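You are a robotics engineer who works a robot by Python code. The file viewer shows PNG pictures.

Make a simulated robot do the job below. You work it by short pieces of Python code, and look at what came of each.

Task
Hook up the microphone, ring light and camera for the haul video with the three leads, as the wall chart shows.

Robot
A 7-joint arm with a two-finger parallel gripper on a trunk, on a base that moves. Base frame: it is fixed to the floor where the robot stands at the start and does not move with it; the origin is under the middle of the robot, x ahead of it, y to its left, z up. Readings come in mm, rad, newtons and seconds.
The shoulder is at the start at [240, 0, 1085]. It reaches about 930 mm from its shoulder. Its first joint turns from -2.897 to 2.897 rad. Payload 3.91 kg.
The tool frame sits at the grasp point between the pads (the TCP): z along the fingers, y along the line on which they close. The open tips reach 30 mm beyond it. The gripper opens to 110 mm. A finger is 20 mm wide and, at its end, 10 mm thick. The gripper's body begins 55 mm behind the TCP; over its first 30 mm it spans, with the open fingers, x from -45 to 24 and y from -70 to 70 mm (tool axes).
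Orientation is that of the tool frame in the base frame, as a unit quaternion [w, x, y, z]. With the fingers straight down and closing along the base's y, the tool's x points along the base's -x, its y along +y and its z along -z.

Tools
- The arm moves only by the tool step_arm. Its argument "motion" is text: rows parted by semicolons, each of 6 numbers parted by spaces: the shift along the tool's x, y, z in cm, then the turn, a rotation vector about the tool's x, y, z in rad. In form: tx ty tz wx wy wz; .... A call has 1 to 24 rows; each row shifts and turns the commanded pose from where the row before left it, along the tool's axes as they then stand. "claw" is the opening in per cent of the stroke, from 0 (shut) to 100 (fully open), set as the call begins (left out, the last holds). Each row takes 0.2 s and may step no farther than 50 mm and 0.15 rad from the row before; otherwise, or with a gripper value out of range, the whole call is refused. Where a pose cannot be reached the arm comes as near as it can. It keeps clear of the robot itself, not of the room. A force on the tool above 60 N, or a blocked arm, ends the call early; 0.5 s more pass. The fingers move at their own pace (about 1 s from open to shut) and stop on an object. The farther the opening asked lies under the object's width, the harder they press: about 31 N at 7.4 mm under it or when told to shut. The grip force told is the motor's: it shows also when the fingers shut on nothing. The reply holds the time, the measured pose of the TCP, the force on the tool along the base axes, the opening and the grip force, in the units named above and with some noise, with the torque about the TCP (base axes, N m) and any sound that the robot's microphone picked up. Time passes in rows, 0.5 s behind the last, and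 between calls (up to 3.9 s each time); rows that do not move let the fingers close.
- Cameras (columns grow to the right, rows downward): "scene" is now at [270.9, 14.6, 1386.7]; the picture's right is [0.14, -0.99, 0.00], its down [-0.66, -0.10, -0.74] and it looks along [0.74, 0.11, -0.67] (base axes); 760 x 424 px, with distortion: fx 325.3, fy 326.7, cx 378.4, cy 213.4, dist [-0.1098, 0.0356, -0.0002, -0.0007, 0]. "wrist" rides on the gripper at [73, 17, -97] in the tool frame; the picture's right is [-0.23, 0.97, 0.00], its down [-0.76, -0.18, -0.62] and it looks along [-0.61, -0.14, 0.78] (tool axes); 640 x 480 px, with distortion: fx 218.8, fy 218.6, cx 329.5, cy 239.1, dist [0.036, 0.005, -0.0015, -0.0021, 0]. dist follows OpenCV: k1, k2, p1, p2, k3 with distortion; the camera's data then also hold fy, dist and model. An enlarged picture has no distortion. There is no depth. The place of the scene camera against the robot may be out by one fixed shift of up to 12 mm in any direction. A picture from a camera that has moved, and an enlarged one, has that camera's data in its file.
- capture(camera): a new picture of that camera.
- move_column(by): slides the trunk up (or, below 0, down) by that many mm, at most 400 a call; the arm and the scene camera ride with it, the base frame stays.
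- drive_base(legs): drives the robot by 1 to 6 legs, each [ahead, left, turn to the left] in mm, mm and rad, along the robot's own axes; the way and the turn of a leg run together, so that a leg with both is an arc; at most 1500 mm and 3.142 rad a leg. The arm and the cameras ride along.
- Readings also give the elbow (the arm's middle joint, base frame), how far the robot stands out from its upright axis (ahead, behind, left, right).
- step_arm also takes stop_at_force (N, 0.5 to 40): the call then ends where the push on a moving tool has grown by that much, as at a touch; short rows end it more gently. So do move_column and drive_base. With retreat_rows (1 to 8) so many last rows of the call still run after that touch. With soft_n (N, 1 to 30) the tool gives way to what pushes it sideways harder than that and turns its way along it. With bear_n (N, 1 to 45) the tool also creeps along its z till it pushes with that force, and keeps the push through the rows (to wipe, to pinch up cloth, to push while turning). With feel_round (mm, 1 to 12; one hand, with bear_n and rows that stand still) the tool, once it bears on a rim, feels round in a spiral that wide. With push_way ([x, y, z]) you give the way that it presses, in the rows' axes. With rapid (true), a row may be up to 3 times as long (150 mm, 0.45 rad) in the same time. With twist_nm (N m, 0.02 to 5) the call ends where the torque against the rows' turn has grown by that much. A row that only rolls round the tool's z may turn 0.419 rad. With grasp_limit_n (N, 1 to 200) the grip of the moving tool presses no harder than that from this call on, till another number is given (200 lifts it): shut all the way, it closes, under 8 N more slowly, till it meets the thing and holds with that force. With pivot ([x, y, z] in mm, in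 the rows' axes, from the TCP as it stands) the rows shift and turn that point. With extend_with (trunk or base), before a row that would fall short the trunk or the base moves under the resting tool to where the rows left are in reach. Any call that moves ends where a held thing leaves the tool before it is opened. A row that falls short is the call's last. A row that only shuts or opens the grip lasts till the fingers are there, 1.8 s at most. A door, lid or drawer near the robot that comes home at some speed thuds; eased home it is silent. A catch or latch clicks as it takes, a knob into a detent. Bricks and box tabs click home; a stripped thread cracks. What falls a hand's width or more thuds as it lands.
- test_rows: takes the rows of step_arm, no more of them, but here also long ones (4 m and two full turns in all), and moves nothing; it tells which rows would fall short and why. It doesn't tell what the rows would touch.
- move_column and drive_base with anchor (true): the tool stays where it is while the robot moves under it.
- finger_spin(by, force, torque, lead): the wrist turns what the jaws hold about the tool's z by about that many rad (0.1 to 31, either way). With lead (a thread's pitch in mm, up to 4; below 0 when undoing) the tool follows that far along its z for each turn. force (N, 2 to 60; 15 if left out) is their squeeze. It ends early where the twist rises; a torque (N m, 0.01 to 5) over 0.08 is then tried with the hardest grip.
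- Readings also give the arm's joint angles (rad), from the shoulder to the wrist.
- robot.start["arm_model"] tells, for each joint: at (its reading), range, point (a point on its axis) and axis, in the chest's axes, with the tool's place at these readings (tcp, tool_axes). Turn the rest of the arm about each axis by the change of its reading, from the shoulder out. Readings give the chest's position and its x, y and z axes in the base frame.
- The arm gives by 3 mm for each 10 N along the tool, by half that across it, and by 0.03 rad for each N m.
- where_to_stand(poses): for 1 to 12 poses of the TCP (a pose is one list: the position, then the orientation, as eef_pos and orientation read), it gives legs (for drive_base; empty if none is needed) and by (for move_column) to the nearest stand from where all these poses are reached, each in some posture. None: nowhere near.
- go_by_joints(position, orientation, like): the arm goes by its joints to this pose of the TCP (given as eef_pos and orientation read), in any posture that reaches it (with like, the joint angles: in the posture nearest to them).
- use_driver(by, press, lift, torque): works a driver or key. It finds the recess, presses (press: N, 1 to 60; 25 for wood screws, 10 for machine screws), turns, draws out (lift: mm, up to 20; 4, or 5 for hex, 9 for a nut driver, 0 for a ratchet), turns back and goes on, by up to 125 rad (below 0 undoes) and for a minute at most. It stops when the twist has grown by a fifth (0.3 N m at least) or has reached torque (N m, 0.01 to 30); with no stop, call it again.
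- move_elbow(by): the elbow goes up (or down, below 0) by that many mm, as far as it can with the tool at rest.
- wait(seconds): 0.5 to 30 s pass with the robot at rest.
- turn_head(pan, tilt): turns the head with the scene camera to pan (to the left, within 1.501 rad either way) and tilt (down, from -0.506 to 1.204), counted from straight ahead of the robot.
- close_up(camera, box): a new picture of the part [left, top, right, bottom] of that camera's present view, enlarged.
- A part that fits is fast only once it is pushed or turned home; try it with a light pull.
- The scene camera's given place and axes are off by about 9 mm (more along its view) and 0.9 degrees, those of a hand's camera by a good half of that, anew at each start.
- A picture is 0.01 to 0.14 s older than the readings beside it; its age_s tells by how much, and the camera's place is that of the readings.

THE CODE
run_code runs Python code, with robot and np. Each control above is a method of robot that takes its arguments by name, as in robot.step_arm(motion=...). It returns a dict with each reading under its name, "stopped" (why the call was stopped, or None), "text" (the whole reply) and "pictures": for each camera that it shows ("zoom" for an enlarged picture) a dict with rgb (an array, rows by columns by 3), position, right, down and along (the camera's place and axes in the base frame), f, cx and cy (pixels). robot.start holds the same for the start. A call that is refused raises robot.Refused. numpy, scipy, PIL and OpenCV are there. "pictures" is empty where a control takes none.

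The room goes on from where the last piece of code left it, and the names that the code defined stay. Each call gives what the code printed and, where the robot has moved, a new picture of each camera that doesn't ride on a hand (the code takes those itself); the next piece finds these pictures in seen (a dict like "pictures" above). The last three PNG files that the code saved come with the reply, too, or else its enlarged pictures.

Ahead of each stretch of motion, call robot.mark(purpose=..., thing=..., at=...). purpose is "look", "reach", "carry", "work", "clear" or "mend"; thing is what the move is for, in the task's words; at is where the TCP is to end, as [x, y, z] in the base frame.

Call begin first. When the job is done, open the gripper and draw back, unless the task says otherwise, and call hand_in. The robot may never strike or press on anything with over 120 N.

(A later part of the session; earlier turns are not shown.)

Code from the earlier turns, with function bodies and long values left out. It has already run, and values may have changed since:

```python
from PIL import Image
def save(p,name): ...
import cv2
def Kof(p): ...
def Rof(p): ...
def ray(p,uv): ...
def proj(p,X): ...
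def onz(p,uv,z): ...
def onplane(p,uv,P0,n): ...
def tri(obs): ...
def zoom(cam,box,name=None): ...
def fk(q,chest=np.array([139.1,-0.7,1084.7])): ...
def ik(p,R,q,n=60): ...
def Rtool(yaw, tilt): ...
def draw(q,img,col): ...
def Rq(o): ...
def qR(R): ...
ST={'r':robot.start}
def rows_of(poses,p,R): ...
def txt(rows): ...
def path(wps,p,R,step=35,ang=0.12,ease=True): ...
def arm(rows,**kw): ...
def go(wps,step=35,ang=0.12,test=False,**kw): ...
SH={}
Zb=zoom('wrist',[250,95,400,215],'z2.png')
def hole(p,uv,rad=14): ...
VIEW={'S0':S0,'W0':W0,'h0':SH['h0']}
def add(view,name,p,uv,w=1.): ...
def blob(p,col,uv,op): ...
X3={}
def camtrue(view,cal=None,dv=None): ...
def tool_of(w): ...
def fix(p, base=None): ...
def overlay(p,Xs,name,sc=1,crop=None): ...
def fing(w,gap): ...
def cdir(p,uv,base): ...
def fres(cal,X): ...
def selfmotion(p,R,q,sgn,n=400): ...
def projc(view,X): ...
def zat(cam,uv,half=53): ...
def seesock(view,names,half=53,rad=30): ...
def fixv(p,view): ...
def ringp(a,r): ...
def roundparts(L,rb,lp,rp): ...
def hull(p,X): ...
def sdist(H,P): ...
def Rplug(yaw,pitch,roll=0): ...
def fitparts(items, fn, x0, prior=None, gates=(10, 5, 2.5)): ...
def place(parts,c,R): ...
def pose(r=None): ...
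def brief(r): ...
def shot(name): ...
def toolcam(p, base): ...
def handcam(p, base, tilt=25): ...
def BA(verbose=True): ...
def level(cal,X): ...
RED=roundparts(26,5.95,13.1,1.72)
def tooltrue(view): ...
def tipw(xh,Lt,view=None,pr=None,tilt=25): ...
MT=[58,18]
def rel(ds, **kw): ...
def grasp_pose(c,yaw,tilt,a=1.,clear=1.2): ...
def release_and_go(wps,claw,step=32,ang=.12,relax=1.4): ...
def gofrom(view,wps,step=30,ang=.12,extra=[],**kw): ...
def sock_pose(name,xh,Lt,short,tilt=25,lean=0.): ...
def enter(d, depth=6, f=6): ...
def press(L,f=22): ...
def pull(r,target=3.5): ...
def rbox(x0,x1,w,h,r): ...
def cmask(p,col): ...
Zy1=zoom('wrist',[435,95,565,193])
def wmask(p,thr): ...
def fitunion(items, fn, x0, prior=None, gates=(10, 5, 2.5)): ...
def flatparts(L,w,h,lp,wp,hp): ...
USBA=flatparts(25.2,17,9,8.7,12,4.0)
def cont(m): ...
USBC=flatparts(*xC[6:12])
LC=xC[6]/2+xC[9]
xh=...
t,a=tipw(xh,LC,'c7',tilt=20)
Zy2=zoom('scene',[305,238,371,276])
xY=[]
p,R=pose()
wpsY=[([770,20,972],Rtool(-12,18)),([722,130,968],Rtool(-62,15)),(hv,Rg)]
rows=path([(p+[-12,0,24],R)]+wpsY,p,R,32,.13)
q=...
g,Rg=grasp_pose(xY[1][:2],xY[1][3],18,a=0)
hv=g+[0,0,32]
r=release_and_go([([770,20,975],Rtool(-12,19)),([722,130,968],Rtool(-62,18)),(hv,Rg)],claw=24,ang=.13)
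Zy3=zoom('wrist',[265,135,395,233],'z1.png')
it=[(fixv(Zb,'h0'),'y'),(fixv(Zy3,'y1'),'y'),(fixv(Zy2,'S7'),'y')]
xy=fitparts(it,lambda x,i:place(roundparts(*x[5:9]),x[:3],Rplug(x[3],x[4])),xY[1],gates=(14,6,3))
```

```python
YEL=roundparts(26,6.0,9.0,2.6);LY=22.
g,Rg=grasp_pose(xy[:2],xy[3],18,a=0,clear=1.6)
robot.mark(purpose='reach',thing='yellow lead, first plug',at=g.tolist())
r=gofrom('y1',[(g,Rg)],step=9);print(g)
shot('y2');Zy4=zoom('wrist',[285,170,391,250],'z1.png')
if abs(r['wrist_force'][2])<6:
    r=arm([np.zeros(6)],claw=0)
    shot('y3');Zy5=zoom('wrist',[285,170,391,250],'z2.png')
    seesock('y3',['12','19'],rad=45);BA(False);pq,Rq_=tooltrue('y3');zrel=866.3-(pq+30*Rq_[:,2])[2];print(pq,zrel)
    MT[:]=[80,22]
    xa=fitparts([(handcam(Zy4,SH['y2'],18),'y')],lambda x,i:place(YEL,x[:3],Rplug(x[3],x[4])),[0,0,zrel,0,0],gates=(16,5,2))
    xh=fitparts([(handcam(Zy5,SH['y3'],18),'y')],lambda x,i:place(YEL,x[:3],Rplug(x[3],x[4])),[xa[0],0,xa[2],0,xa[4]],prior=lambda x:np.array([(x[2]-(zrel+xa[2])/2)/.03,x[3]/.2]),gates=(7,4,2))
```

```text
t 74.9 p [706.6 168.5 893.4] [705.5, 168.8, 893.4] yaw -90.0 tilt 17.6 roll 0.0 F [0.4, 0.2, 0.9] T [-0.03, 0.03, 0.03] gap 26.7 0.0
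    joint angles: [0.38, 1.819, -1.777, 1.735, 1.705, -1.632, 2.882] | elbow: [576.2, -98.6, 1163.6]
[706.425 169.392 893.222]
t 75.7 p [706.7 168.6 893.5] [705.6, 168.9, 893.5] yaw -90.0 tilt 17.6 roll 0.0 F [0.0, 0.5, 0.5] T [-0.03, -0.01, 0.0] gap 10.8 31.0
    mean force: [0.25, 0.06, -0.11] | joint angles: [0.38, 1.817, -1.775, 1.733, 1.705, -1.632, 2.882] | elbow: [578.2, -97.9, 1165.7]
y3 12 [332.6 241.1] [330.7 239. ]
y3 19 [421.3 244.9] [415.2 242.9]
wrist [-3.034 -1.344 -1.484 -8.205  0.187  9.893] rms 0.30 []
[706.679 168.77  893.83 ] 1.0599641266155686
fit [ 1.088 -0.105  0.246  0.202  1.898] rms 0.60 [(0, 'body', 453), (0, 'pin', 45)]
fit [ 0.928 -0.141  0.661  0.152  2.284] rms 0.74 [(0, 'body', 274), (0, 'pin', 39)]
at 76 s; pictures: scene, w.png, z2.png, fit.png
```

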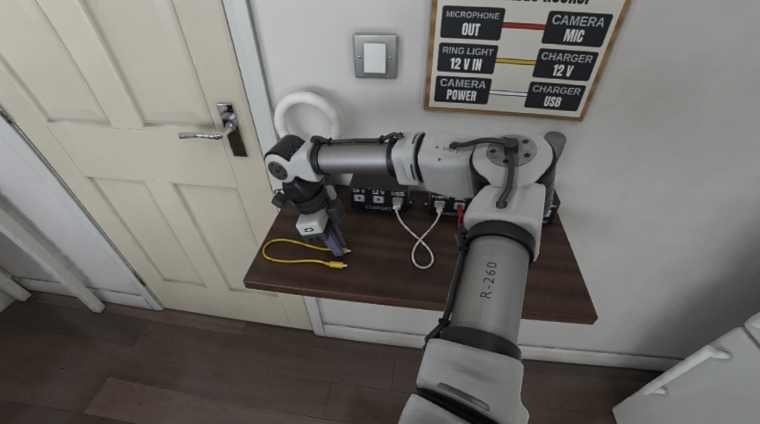

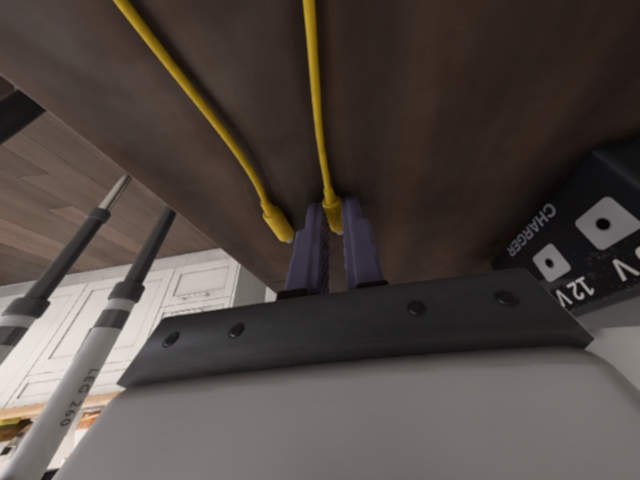

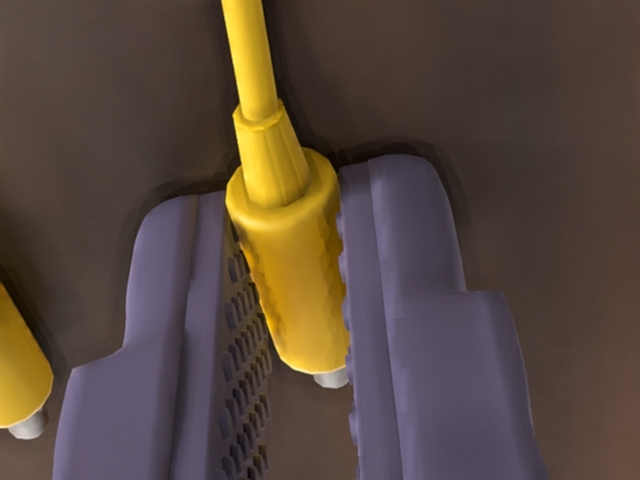

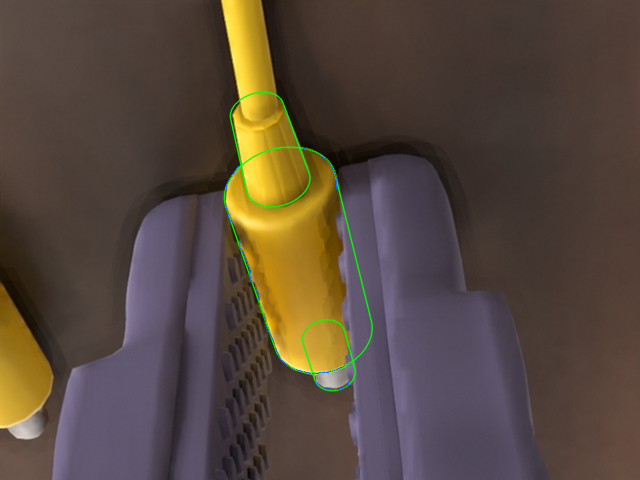

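```python
tg,Rt=sock_pose('ring',xh,LY,12,tilt=18,lean=-.3);print(tg)
robot.mark(purpose='carry',thing='yellow lead to ring light 12 V IN',at=tg.tolist())
r=gofrom('y3',[([711,173,918],Rtool(-86,18)),([752,218,938],Rtool(-48,18)),(tg+[-18,-8,5],Rtool(-8,17.7)),(tg,Rt)],step=20,ang=.125)
shot('y4');Zy6=zoom('wrist',[285,180,391,260],'z2.png')
print(projc('y4',[X3['19'],X3['12']]));seesock('y4',['19','12'],rad=40);BA(False)
t,a=tipw(xh,LY,'y4',tilt=18);print(t,a,X3['ring']-t,proj(fixv(Zy6,'y4'),X3['ring']))
```

```text
[803.474 263.177 923.51 ]
t 79.2 p [801.1 263.9 922.6] [802.1, 265.3, 922.2] yaw 0.3 tilt 17.8 roll -0.1 F [0.1, -0.3, 0.0] T [0.03, 0.01, -0.02] gap 10.8 31.5
    joint angles: [0.279, 1.777, -1.698, 1.545, 1.478, -1.36, 1.286] | elbow: [590.1, -62.6, 1151.8]
[[208.532 266.464]
 [160.642 274.23 ]]
y4 19 [317.3 241.9] [320.7 236.2]
y4 12 [316.2 242.9] [319.7 238.3]
wrist [-3.054 -1.337 -1.485 -8.254  0.125  9.935] rms 0.31 []
[833.398 263.565 896.141] [0.999 0.007 0.037] [14.123 -0.408  0.162] [[350.977 380.912]]
at 79 s; pictures: scene, w.png, z2.png
```

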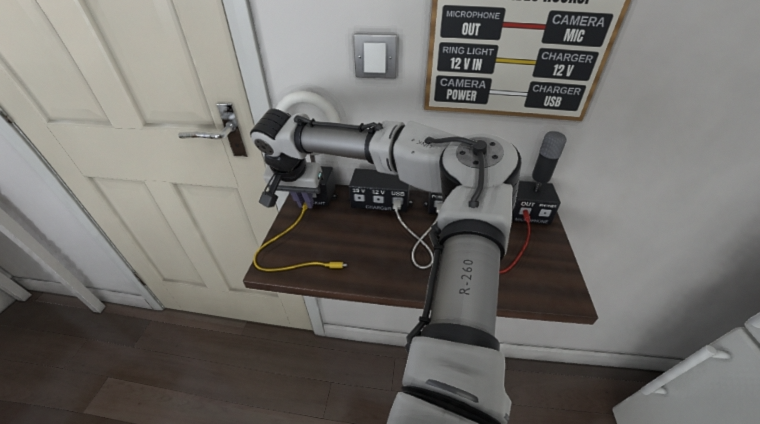

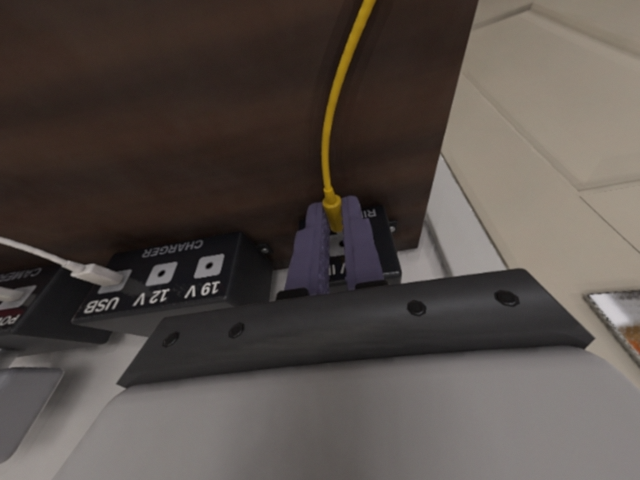

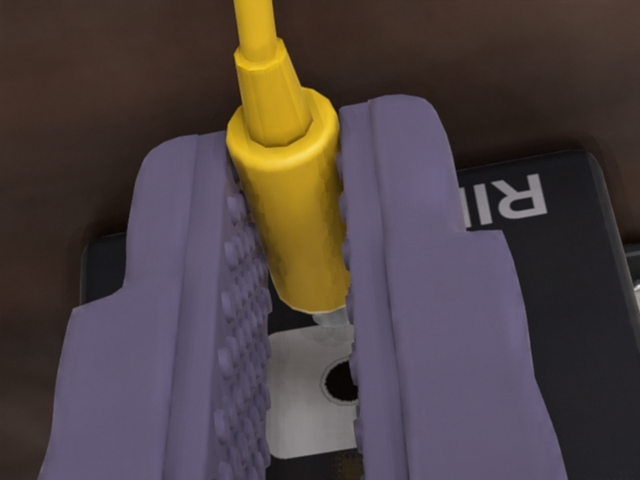

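```python
robot.mark(purpose='work',thing='yellow lead into ring light 12 V IN',at=[824.5,263.2,923])
r=enter([14.1,-.45,.15],depth=4.5,f=8)
if not r['stopped'] and abs(r['wrist_force'][0])<7:
    r=press(10.8,f=20)
shot('y5');Zy7=zoom('wrist',[285,180,391,260],'z1.png');seesock('y5',['19','12'],rad=40);BA(False)
t,a=tipw(xh,LY,'y5',tilt=18);print(t,a,X3['ring']-t)
```

```text
t 80.7 p [819.6 263.5 924.6] [818.7, 263.2, 923.2] yaw -0.1 tilt 17.3 roll -0.3 F [-4.6, -1.6, -0.1] T [-0.03, 0.09, -0.05] gap 10.8 31.1
    joint angles: [0.253, 1.765, -1.705, 1.463, 1.492, -1.358, 1.234] | elbow: [593.4, -54.3, 1150.7]
t 82.1 p [825.9 263.9 923.4] [825.9, 263.4, 923.6] yaw -0.0 tilt 16.8 roll -0.4 F [-15.5, -4.4, 1.7] T [-0.12, 0.36, -0.07] gap 10.8 30.8
    joint angles: [0.241, 1.758, -1.703, 1.424, 1.497, -1.365, 1.204] | elbow: [593.3, -51.1, 1149.9] | heard: snap
y5 19 [315.9 243.2] [320.2 236.5]
y5 12 [316.1 241.9] [320.3 235.2]
wrist [-3.063 -1.334 -1.483 -8.273  0.085 10.027] rms 0.31 []
[857.702 263.076 896.46 ] [1.   0.   0.02] [-10.179   0.148  -0.205]
at 82 s; pictures: scene, w.png, z1.png
```

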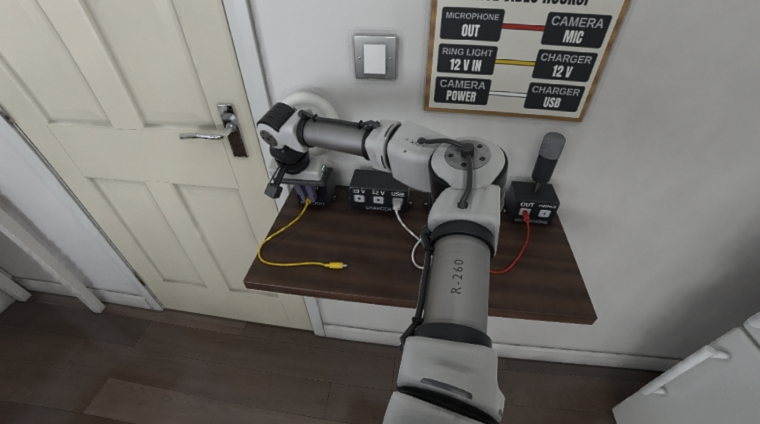

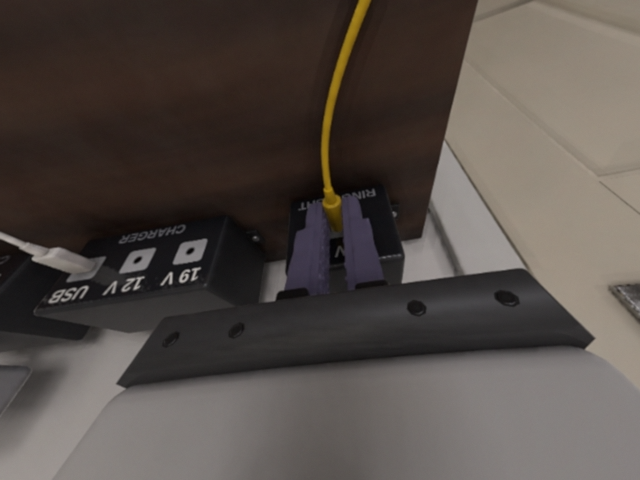

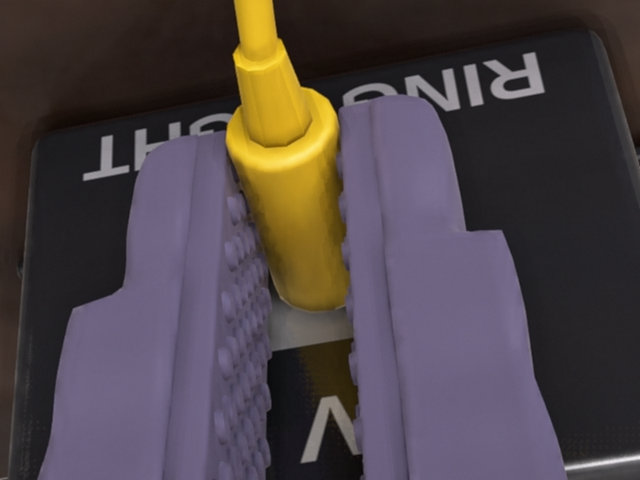

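```python
robot.mark(purpose='work',thing='yellow lead in ring light, light pull',at=[825,263.2,923.3])
r=pull(r,target=5.5)
shot('y6');seesock('y6',['19','12'],rad=40)
VIEW['S8']=robot.capture(camera='scene')['pictures']['scene'];seesock('S8',['19','12','mph'],63,18);BA(False)
print(X3['ring']-tipw(xh,LY,'y6',tilt=18)[0])
Zy8=zoom('scene',[300,246,366,284]);MT[:]=[88,24]
xy2=fitparts([(fixv(Zy8,'S8'),'y')],lambda x,i:place(YEL,[x[0],x[1],866.3],Rplug(x[2],0)),[666,161,-88],gates=(30,10,4,2))
g,Rg=grasp_pose(xy2[:2],xy2[2],18,a=0);hv=g+[0,0,32]
p,R=pose();wpsY=[([745,228,962],Rtool(-35,18)),(hv,Rg)]
rows=path([(p+[-12,0,24],R)]+wpsY+[(g,Rg)],p,R,32,.13);print(robot.test_rows(motion=txt(rows))['text'])
q=np.array(ST['r']['joint angles'])
for w in wpsY+[(g,Rg)]:q,e,P=ik(np.array(w[0],float),w[1],q);print(q,e)
```

```text
t 83.0 p [827.5 264.1 922.6] [825.5, 263.2, 923.2] yaw 0.1 tilt 17.5 roll 0.0 F [-1.7, 2.8, 1.3] T [0.07, -0.01, 0.06] gap 10.8 31.1
    mean force: [-0.71, 1.34, 1.13] | joint angles: [0.251, 1.758, -1.7, 1.447, 1.484, -1.354, 1.218] | elbow: [591.3, -55.1, 1150.4]
y6 19 [318.7 243.2] [340.5 240.6]
y6 12 [311.8 241.4] [336.9 238. ]
S8 19 [383.2 213.6] [383.2 213.8]
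S8 12 [381.8 213.7] [381.8 213.6]
S8 mph [373.8 213.7] [373.6 214. ]
wrist [-3.033 -1.324 -1.53  -8.324  0.388 10.031] rms 0.31 []
[-10.43    0.608  -0.077]
fit [665.487 161.264 -83.252] rms 0.59 [(0, 'body', 253), (0, 'pin', 68)]
every row is in reach
[ 0.322  1.879 -1.662  1.69   1.577 -1.566  1.965] 4.2537719614005497e-13
[ 0.423  1.877 -1.706  1.885  1.742 -1.657  2.872] 2.5579538487363607e-13
[ 0.41   1.835 -1.759  1.889  1.691 -1.619  2.89 ] 3.606310639398066e-13
at 83 s; pictures: scene, w.png, fit.png
```

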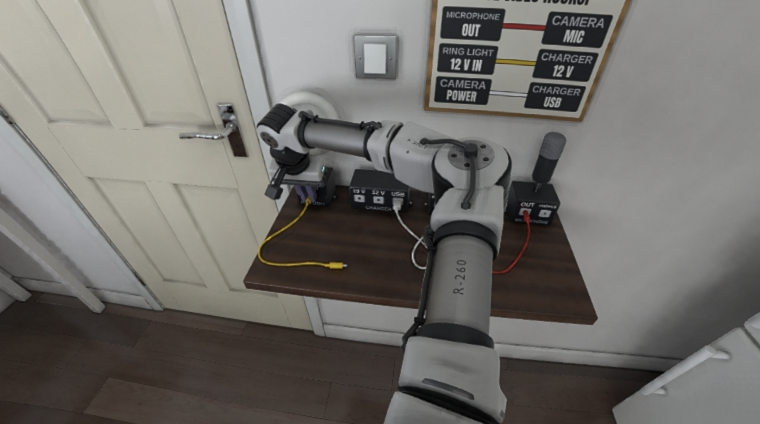

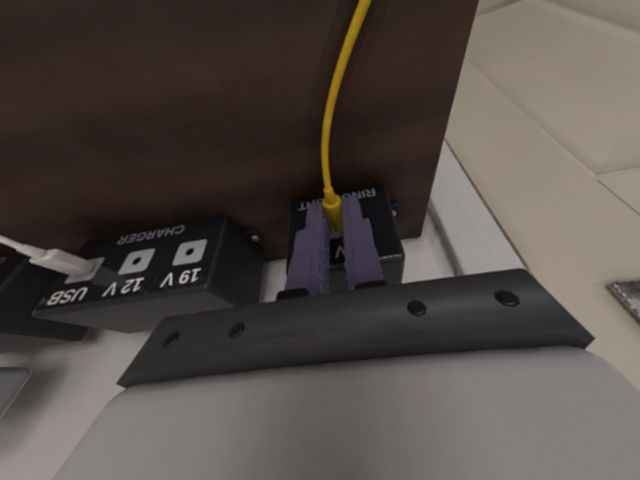

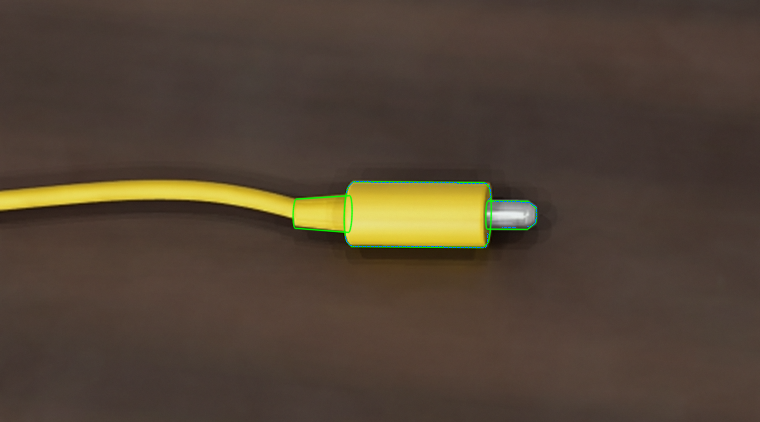

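```python
r=rel([(-2.0,.4,0),(0,0,0),(0,0,0)])
shot('y7');seesock('y7',['19','12'],rad=40);BA(False);dd=X3['ring']-tipw(xh,LY,'y7',tilt=18)[0];print(dd)
if r['wrist_force'][0]>1.8 and dd[0]<-9.3:
    robot.mark(purpose='reach',thing='yellow lead, second plug',at=hv.tolist())
    r=release_and_go(wpsY,claw=24,ang=.13,step=28)
    shot('x1');Zx1=zoom('wrist',[265,135,395,233],'z1.png')
    seesock('x1',['12','19'],rad=35);BA(False)
    xy=fitparts([(fixv(Zx1,'x1'),'y'),(fixv(Zy8,'S8'),'y')],lambda x,i:place(YEL,x[:3],Rplug(x[3],x[4])),[*xy2[:2],866.3,xy2[2],0],gates=(14,6,3))
```

```text
t 83.7 p [825.7 263.5 923.6] [826.0, 263.1, 921.1] yaw -0.0 tilt 18.0 roll 0.1 F [3.9, 3.6, 1.7] T [0.11, -0.14, 0.08] gap 10.8 31.0
    mean force: [4.19, 3.11, 1.69] | joint angles: [0.255, 1.759, -1.7, 1.456, 1.475, -1.351, 1.227] | elbow: [593.4, -56.9, 1148.7]
y7 19 [314.8 242. ] [318.3 242.4]
y7 12 [312.4 242.9] [315.9 243.2]
wrist [-3.037 -1.326 -1.54  -8.306  0.421 10.011] rms 0.31 []
[-10.068   0.224  -0.412]
19 every row is in reach
t 88.0 p [664.7 168.8 926.9] [661.9, 169.4, 925.4] yaw -83.0 tilt 18.2 roll -0.6 F [0.0, -0.2, -0.3] T [-0.02, -0.03, 0.01] gap 26.6 0.1
    joint angles: [0.422, 1.899, -1.719, 1.89, 1.765, -1.644, 2.868] | elbow: [566.5, -106.4, 1195.2]
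x1 12 [331.7 244.7] [337.1 252.8]
x1 19 [461.5 248.1] [466.4 258.4]
wrist [-3.056 -1.302 -1.534 -8.447  0.6   10.092] rms 0.31 []
fit [666.02  159.996 865.916 -83.594   0.896] rms 0.93 [(0, 'body', 351), (0, 'pin', 37), (1, 'body', 213), (1, 'pin', 60)]
at 88 s; pictures: scene, w.png, z1.png, fit.png
```

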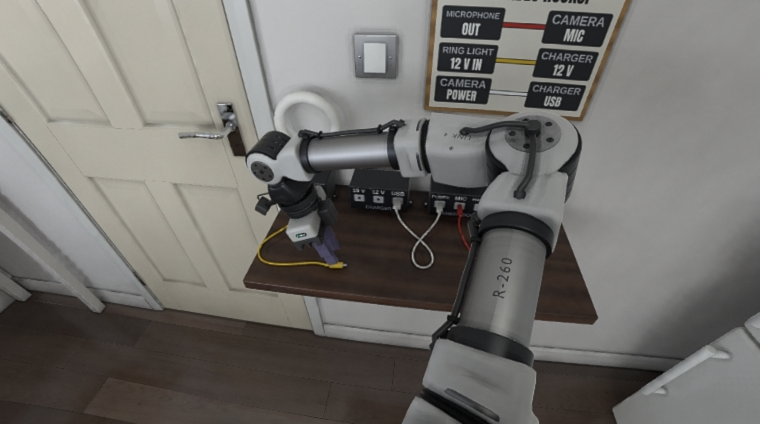

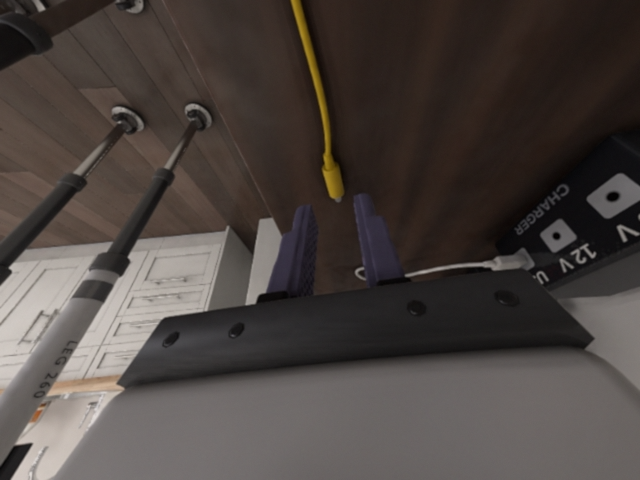

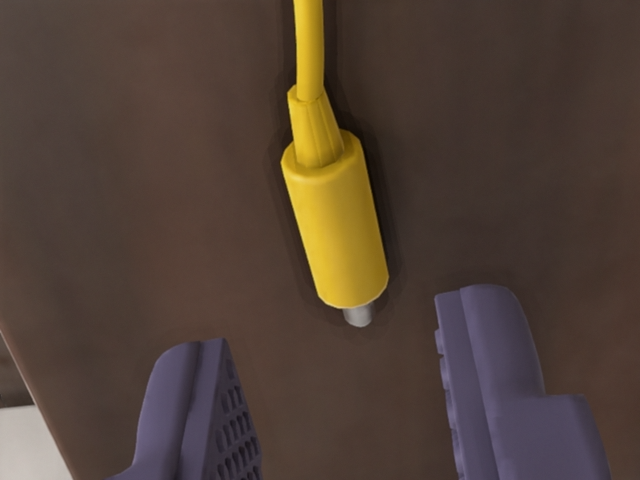

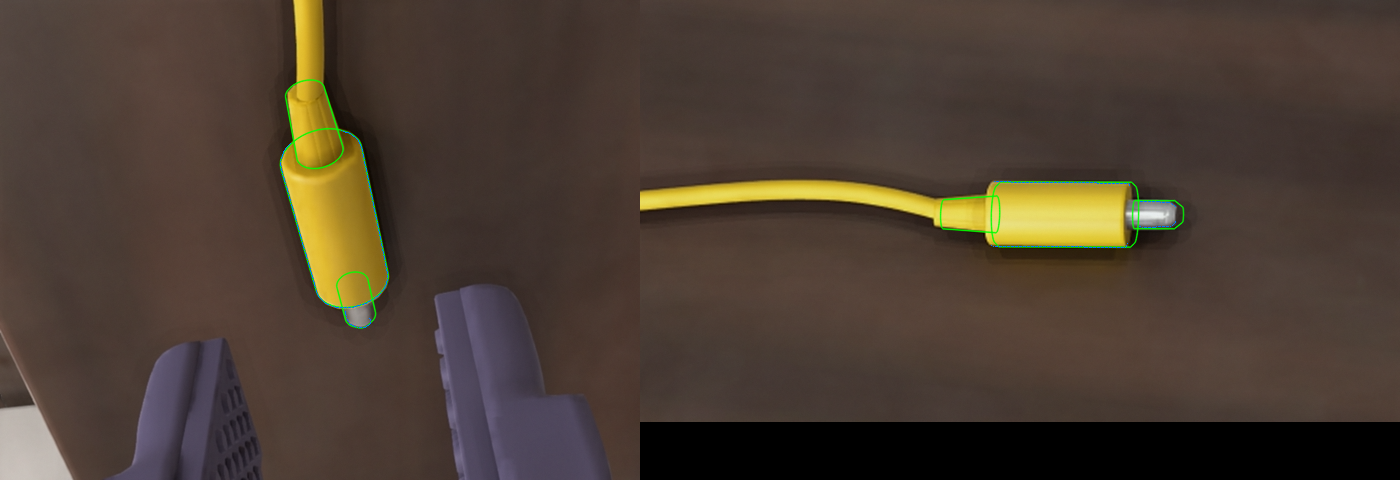

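```python
g,Rg=grasp_pose(xy[:2],xy[3],18,a=0,clear=1.6)
robot.mark(purpose='reach',thing='yellow lead, second plug',at=g.tolist())
r=gofrom('x1',[(g,Rg)],step=9);print(g)
shot('x2');Zx2=zoom('wrist',[285,170,391,250],'z1.png')
if abs(r['wrist_force'][2])<6:
    r=arm([np.zeros(6)],claw=0)
    shot('x3');Zx3=zoom('wrist',[285,170,391,250],'z2.png')
    seesock('x3',['12','19'],rad=45);BA(False);pq,Rq_=tooltrue('x3');zrel=866.1-(pq+30*Rq_[:,2])[2];print(pq,zrel)
    MT[:]=[80,22]
    xa=fitparts([(handcam(Zx2,SH['x2'],18),'y')],lambda x,i:place(YEL,x[:3],Rplug(x[3],x[4])),[0,0,zrel,0,0],gates=(16,5,2))
    xh=fitparts([(handcam(Zx3,SH['x3'],18),'y')],lambda x,i:place(YEL,x[:3],Rplug(x[3],x[4])),[xa[0],0,xa[2],0,xa[4]],prior=lambda x:np.array([(x[2]-(zrel+xa[2])/2)/.03,x[3]/.2]),gates=(7,4,2))
```

```text
t 89.0 p [663.  169.2 893.8] [662.5, 169.3, 892.9] yaw -83.7 tilt 18.2 roll 0.0 F [-0.2, 0.3, -0.8] T [0.01, 0.02, -0.02] gap 26.6 0.0
    joint angles: [0.41, 1.864, -1.777, 1.899, 1.714, -1.597, 2.897] | elbow: [572.5, -106.4, 1183.1]
[664.985 169.209 893.222]
t 89.8 p [662.9 169.2 894. ] [662.5, 169.4, 893.0] yaw -83.7 tilt 18.2 roll 0.0 F [-0.1, 0.0, -0.8] T [-0.01, 0.02, 0.01] gap 10.3 31.3
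    mean force: [-0.28, 0.2, 0.16] | joint angles: [0.41, 1.864, -1.777, 1.899, 1.712, -1.597, 2.899] | elbow: [570.2, -106.4, 1183.2]
x3 12 [333.2 242. ] [325.4 245.2]
Traceback (most recent call last):
  File "code60", line 8, in <module>
    seesock('x3',['12','19'],rad=45);BA(False);pq,Rq_=tooltrue('x3');zrel=866.1-(pq+30*Rq_[:,2])[2];print(pq,zrel)
    ~~~~~~~^^^^^^^^^^^^^^^^^^^^^^^^^
  File "code13", line 12, in seesock
    h=hole(z,g,rad);add(view,n,z,h);print(view,n,g.round(1),None if h is None else h.round(1));out.append(z)
  File "code7", line 7, in hole
    loc=g[max(v-rad,0):v+rad,max(u-rad,0):u+rad];hi=np.percentile(loc,90);lo=loc.min()
                                                    ~~~~~~~~~~~~~^^^^^^^^
IndexError: index -1 is out of bounds for axis 0 with size 0
at 90 s; pictures: scene, z1.png, w.png, z2.png
```

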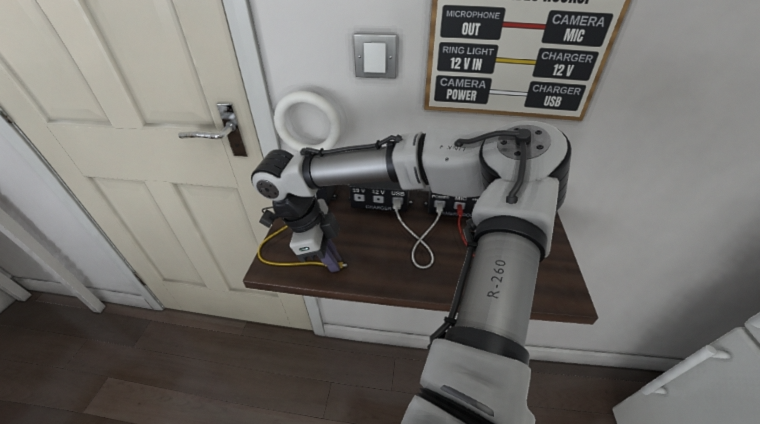

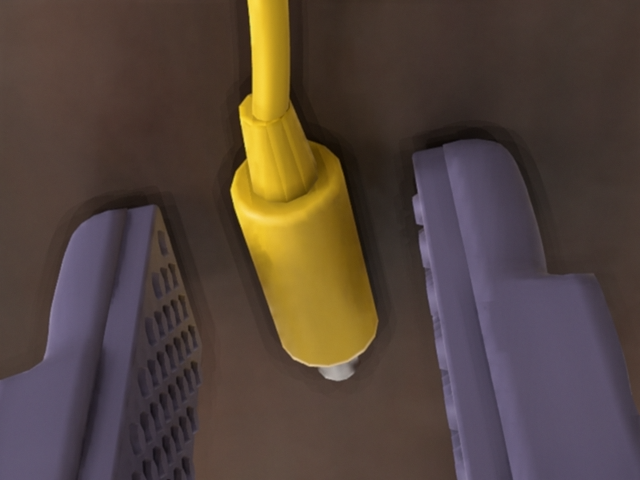

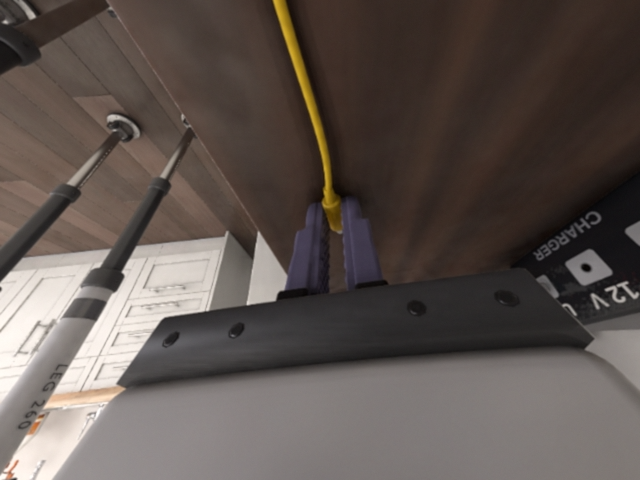

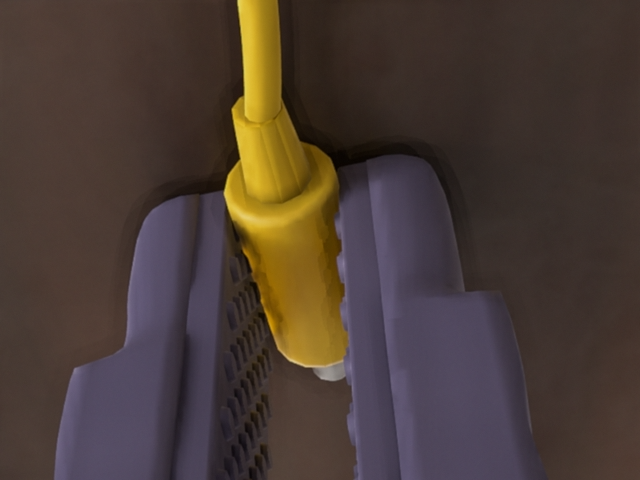

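```python
BA(False);pq,Rq_=tooltrue('x3');zrel=866.1-(pq+30*Rq_[:,2])[2];print(pq,zrel)
MT[:]=[80,22]
xa=fitparts([(handcam(Zx2,SH['x2'],18),'y')],lambda x,i:place(YEL,x[:3],Rplug(x[3],x[4])),[0,.6,zrel,0,0],gates=(16,5,2))
xh=fitparts([(handcam(Zx3,SH['x3'],18),'y')],lambda x,i:place(YEL,x[:3],Rplug(x[3],x[4])),[xa[0],0,xa[2],0,xa[4]],prior=lambda x:np.array([(x[2]-(zrel+xa[2])/2)/.03,x[3]/.2]),gates=(7,4,2))
tg,Rt=sock_pose('12',xh,LY,12,tilt=18,lean=.3);print(tg)
robot.mark(purpose='carry',thing='yellow lead to charger 12 V',at=tg.tolist())
r=gofrom('x3',[([669,165,918],Rtool(-80,18)),([725,122,938],Rtool(-42,18)),(tg+[-24,3,5],Rtool(-7,18.3)),(tg,Rt)],step=20,ang=.125)
shot('x4');Zx4=zoom('wrist',[285,180,391,260],'z2.png')
seesock('x4',['19'],rad=40);BA(False)
t,a=tipw(xh,LY,'x4',tilt=18);print(t,a,X3['12']-t,proj(fixv(Zx4,'x4'),X3['12']))
```

```text
wrist [-3.062 -1.301 -1.581 -8.434  0.535 10.127] rms 0.31 []
[663.331 169.665 893.938] 0.6563299856894673
fit [ 0.873  0.476 -0.167  0.419  1.724] rms 0.65 [(0, 'body', 453), (0, 'pin', 41)]
fit [ 0.372 -0.14   0.236  0.326  0.987] rms 0.78 [(0, 'body', 250), (0, 'pin', 36)]
[803.764  98.369 923.984]
t 93.1 p [804.5  98.5 922.7] [801.9, 97.9, 920.9] yaw -0.3 tilt 18.7 roll 0.4 F [0.7, 0.4, 0.2] T [-0.01, 0.01, -0.01] gap 10.3 30.5
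    joint angles: [0.695, 1.792, -1.674, 1.778, 1.477, -1.269, 1.131] | elbow: [532.9, -196.1, 1157.7]
x4 19 [327.5 242.3] [330.9 249.9]
wrist [-3.071 -1.304 -1.589 -8.417  0.533 10.12 ] rms 0.31 []
[835.97   98.362 894.35 ] [1.    0.003 0.029] [11.597 -0.003  1.908] [[352.651 372.283]]
at 93 s; pictures: scene, fit.png, w.png, z2.png
```

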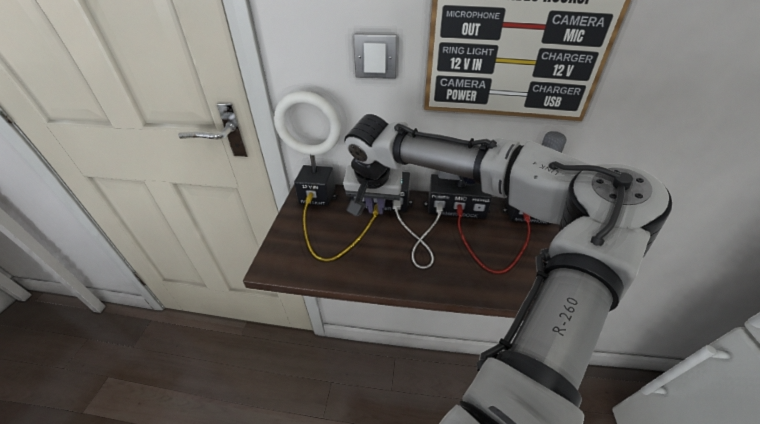

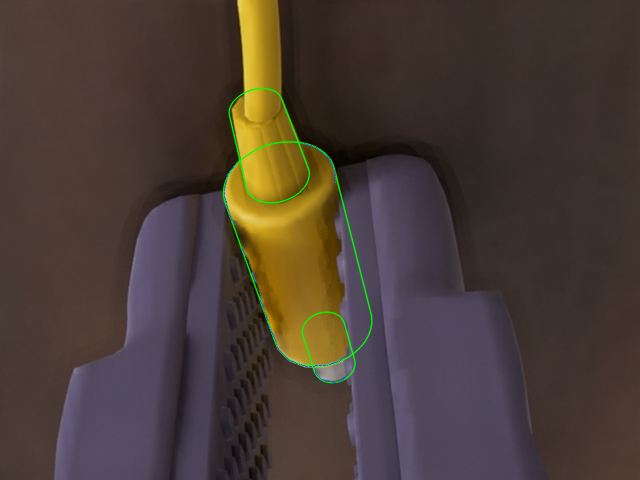

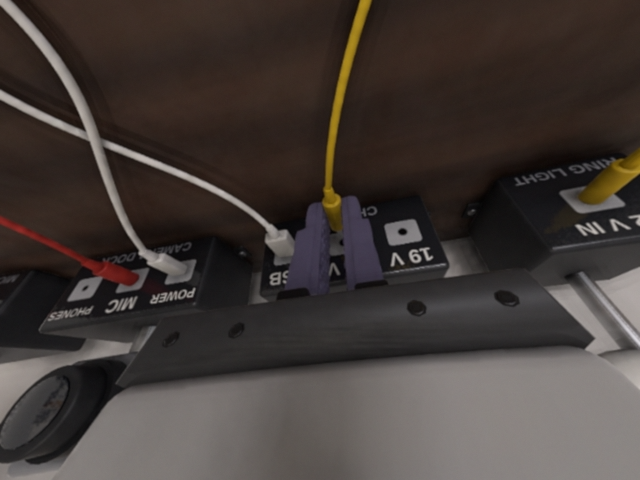

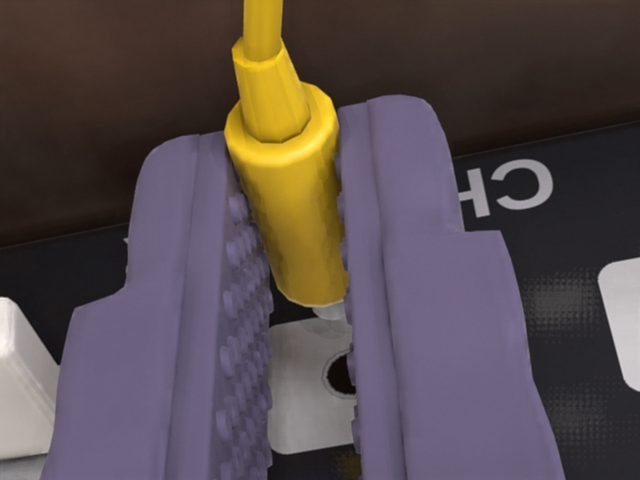

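```python
robot.mark(purpose='work',thing='yellow lead into charger 12 V',at=[825.5,98.3,924])
r=enter([11.6,-.25,2.05],depth=4.5,f=8)
if not r['stopped'] and abs(r['wrist_force'][0])<7:
    r=press(10.8,f=20)
    if 'snap' in r['text']:
        robot.mark(purpose='work',thing='yellow lead in charger 12 V, light pull',at=[825.5,98.3,924])
        r=pull(r,target=7.5)
shot('x5');Zx5=zoom('wrist',[285,180,391,260],'z1.png');seesock('x5',['19'],rad=40);BA(False)
t,a=tipw(xh,LY,'x5',tilt=18);print(t,a,X3['12']-t)
```

```text
t 94.6 p [820.3  97.6 925.3] [819.8, 97.5, 922.4] yaw 0.1 tilt 17.8 roll 0.3 F [-2.8, -0.2, -0.6] T [0.02, 0.11, -0.01] gap 10.3 31.2
    joint angles: [0.667, 1.801, -1.681, 1.71, 1.511, -1.269, 1.075] | elbow: [536.5, -187.9, 1160.3]
t 96.0 p [826.2  98.9 925.7] [825.1, 96.1, 922.8] yaw 0.2 tilt 17.4 roll 0.3 F [-14.2, -1.3, 0.0] T [-0.01, 0.34, -0.05] gap 10.3 31.0
    joint angles: [0.651, 1.792, -1.681, 1.672, 1.522, -1.276, 1.047] | elbow: [538.0, -185.1, 1161.2] | heard: snap
t 96.9 p [825.7  98.4 923.8] [824.6, 96.0, 922.3] yaw 0.1 tilt 18.4 roll 0.5 F [4.5, 1.6, -0.3] T [0.04, -0.12, 0.05] gap 10.3 31.0
    mean force: [4.49, 2.07, -0.81] | joint angles: [0.661, 1.792, -1.679, 1.693, 1.501, -1.265, 1.065] | elbow: [540.8, -186.6, 1160.2]
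x5 19 [323.4 242.3] [327.5 240. ]
wrist [-3.08  -1.302 -1.578 -8.432  0.466 10.147] rms 0.31 []
[857.671  98.287 896.243] [1.    0.01  0.025] [-10.1     0.103   0.   ]
at 97 s; pictures: scene, w.png, z1.png
```

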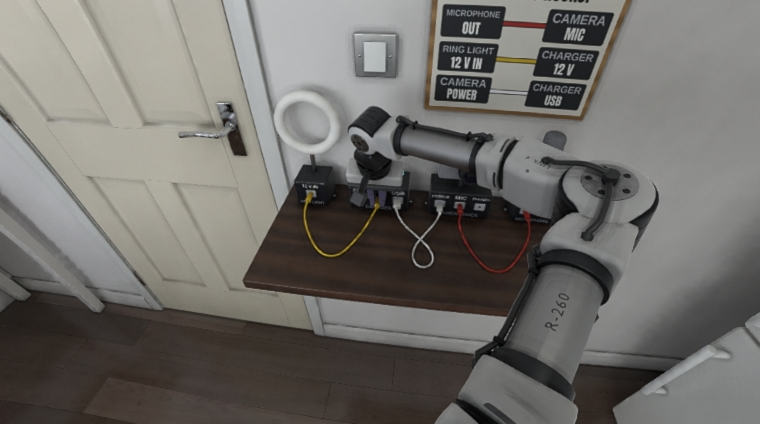

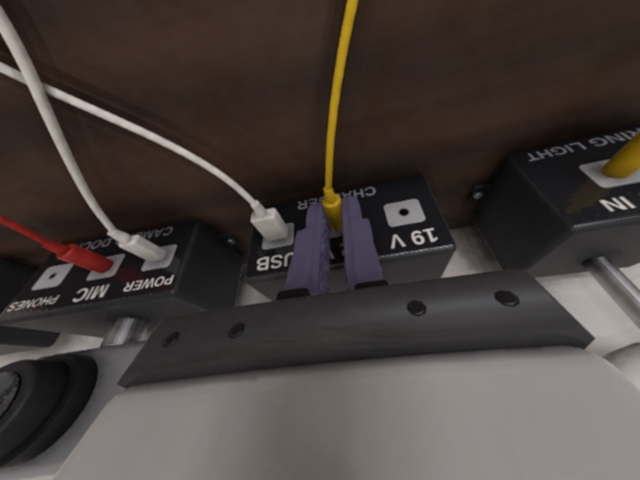

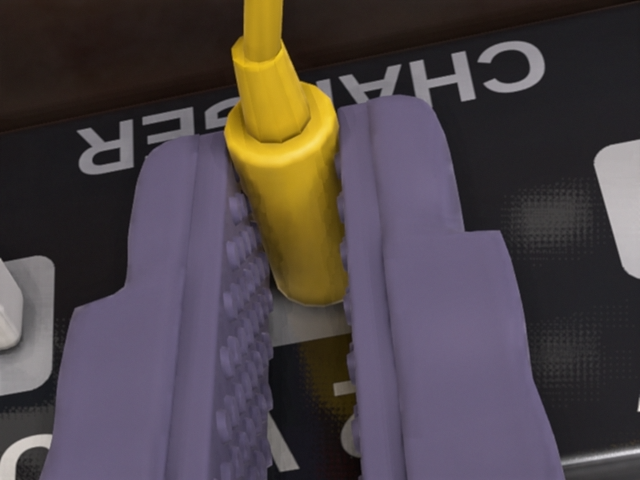

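```python
end=np.array([690,100,1070.])
robot.mark(purpose='clear',thing='yellow lead',at=end.tolist())
r=release_and_go([([795,98.5,978],Rtool(0,18))],claw=24,step=22)
r=go([(end,Rtool(0,22))],claw=100,step=30)
shot('end');zoom('scene',[285,165,425,245],'z1.png');zoom('scene',[420,165,570,250],'z2.png');zoom('wrist',[40,130,480,330],'z3.png')
```

```text
6 every row is in reach
t 98.5 p [793.9  98.6 979.1] [792.6, 97.7, 978.1] yaw -0.4 tilt 17.9 roll -0.2 F [-0.6, 0.0, -0.3] T [-0.03, 0.0, 0.01] gap 26.4 0.2
    joint angles: [0.71, 1.874, -1.588, 1.782, 1.583, -1.351, 1.107] | elbow: [521.4, -196.2, 1191.1]
t 100.2 p [ 689.1   99.7 1069.1] [688.4, 98.5, 1068.5] yaw 0.2 tilt 22.0 roll 0.0 F [-0.5, 0.3, -1.1] T [0.04, 0.01, 0.02] gap 109.4 0.0
    joint angles: [0.871, 1.897, -1.262, 2.094, 1.641, -1.55, 1.281] | elbow: [481.6, -236.5, 1209.9]
at 100 s; pictures: scene, z1.png, z2.png, z3.png
```

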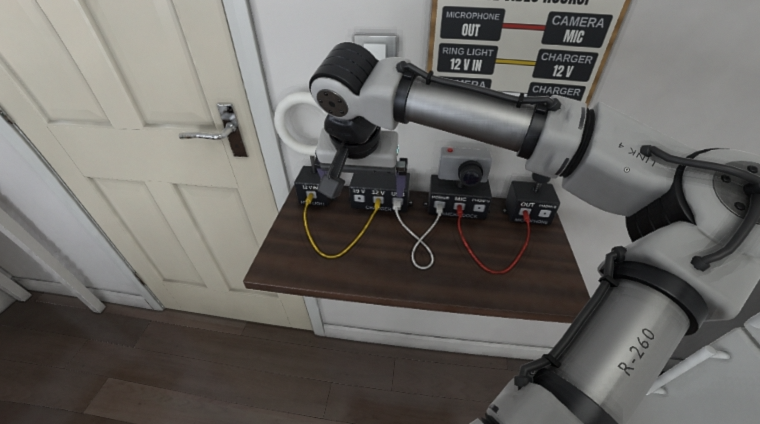

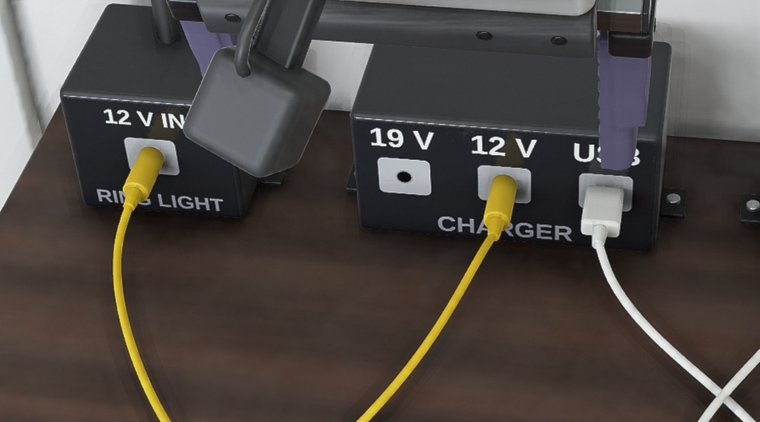

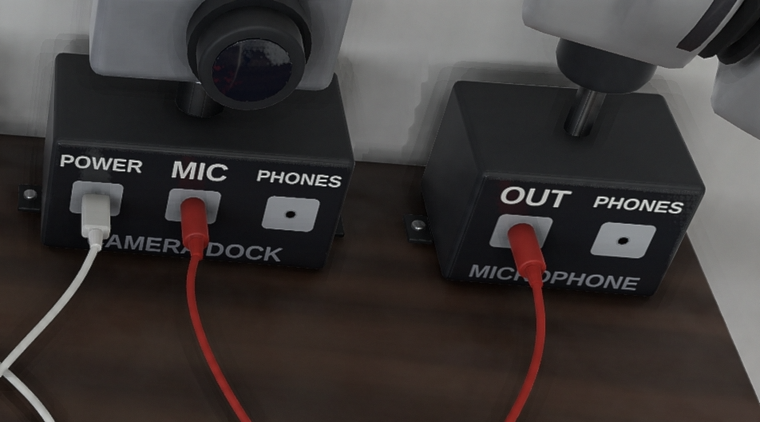

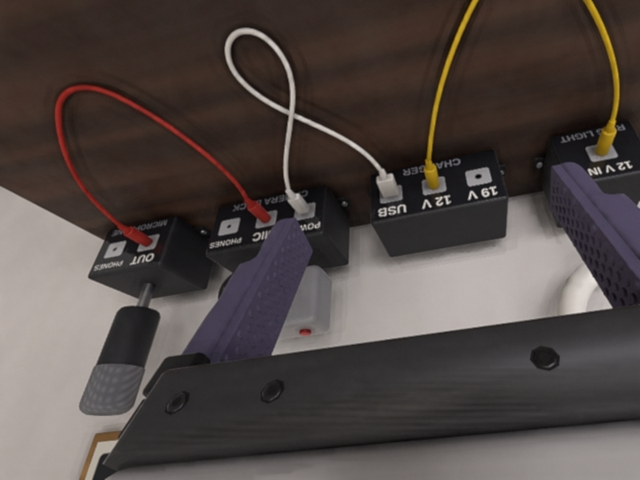

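```python
VIEW['S9']=robot.capture(camera='scene')['pictures']['scene'];seesock('S9',['19','ph','mph'],63,18);BA(False)
ims=[]
for n,parts,L in [('ring',YEL,26),('12',YEL,26),('usb',USBA,25.2),('pow',USBC,25.6),('mic',RED,26),('out',RED,26)]:
    z=zat('scene',projc('S9',X3[n]-[15,0,0])[0],26);q=fixv(z,'S9');im=z['rgb'].copy()
    for k in ('body','rel'):cv2.polylines(im,[(hull(q,parts[k]+X3[n]-[L/2,0,0])*16).round().astype(np.int32)],True,(0,255,0),1,cv2.LINE_AA,4)
    ims.append(im[:420,200:560])
Image.fromarray(np.vstack([np.hstack(ims[:3]),np.hstack(ims[3:])])).save('z1.png')
```

```text
S9 19 [382.5 213.4] [382.5 213.6]
S9 ph [372.2 214.5] [372.6 214.6]
S9 mph [373.3 213.4] [373.2 213.5]
wrist [-3.08  -1.302 -1.578 -8.433  0.464 10.151] rms 0.30 []
at 100 s; pictures: z1.png
```

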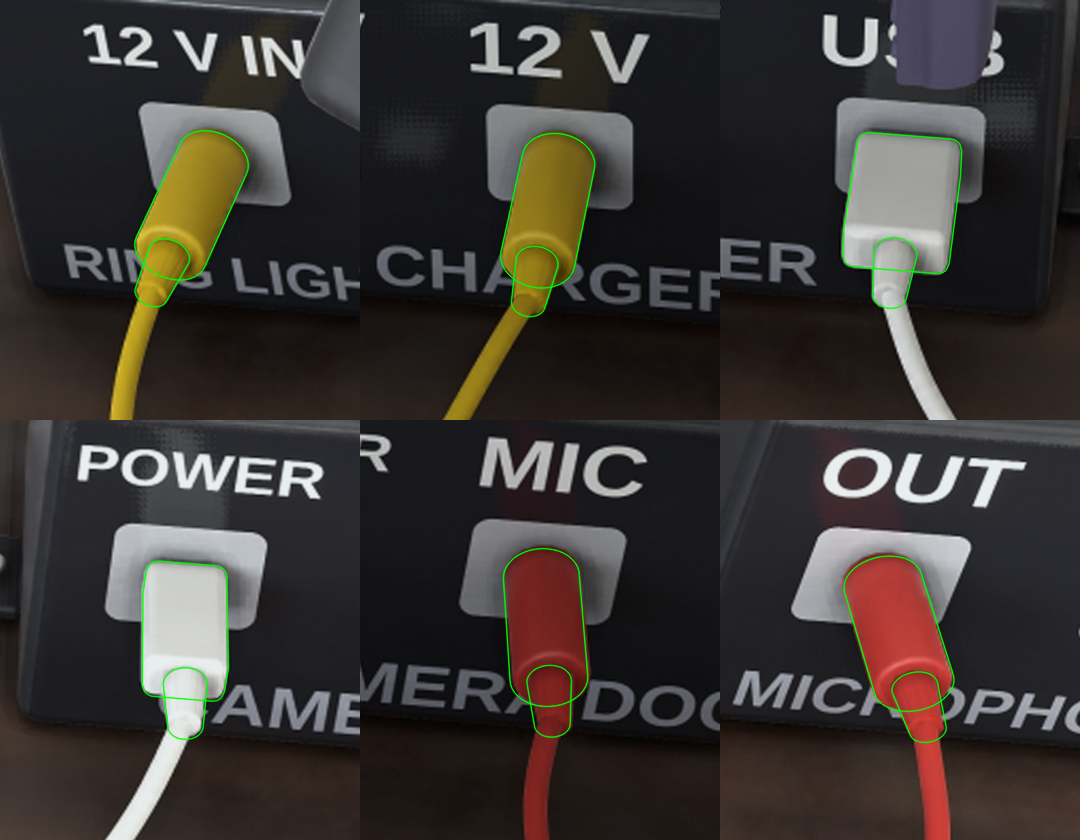

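Request:
hand_in()

```text
Handed in.
```

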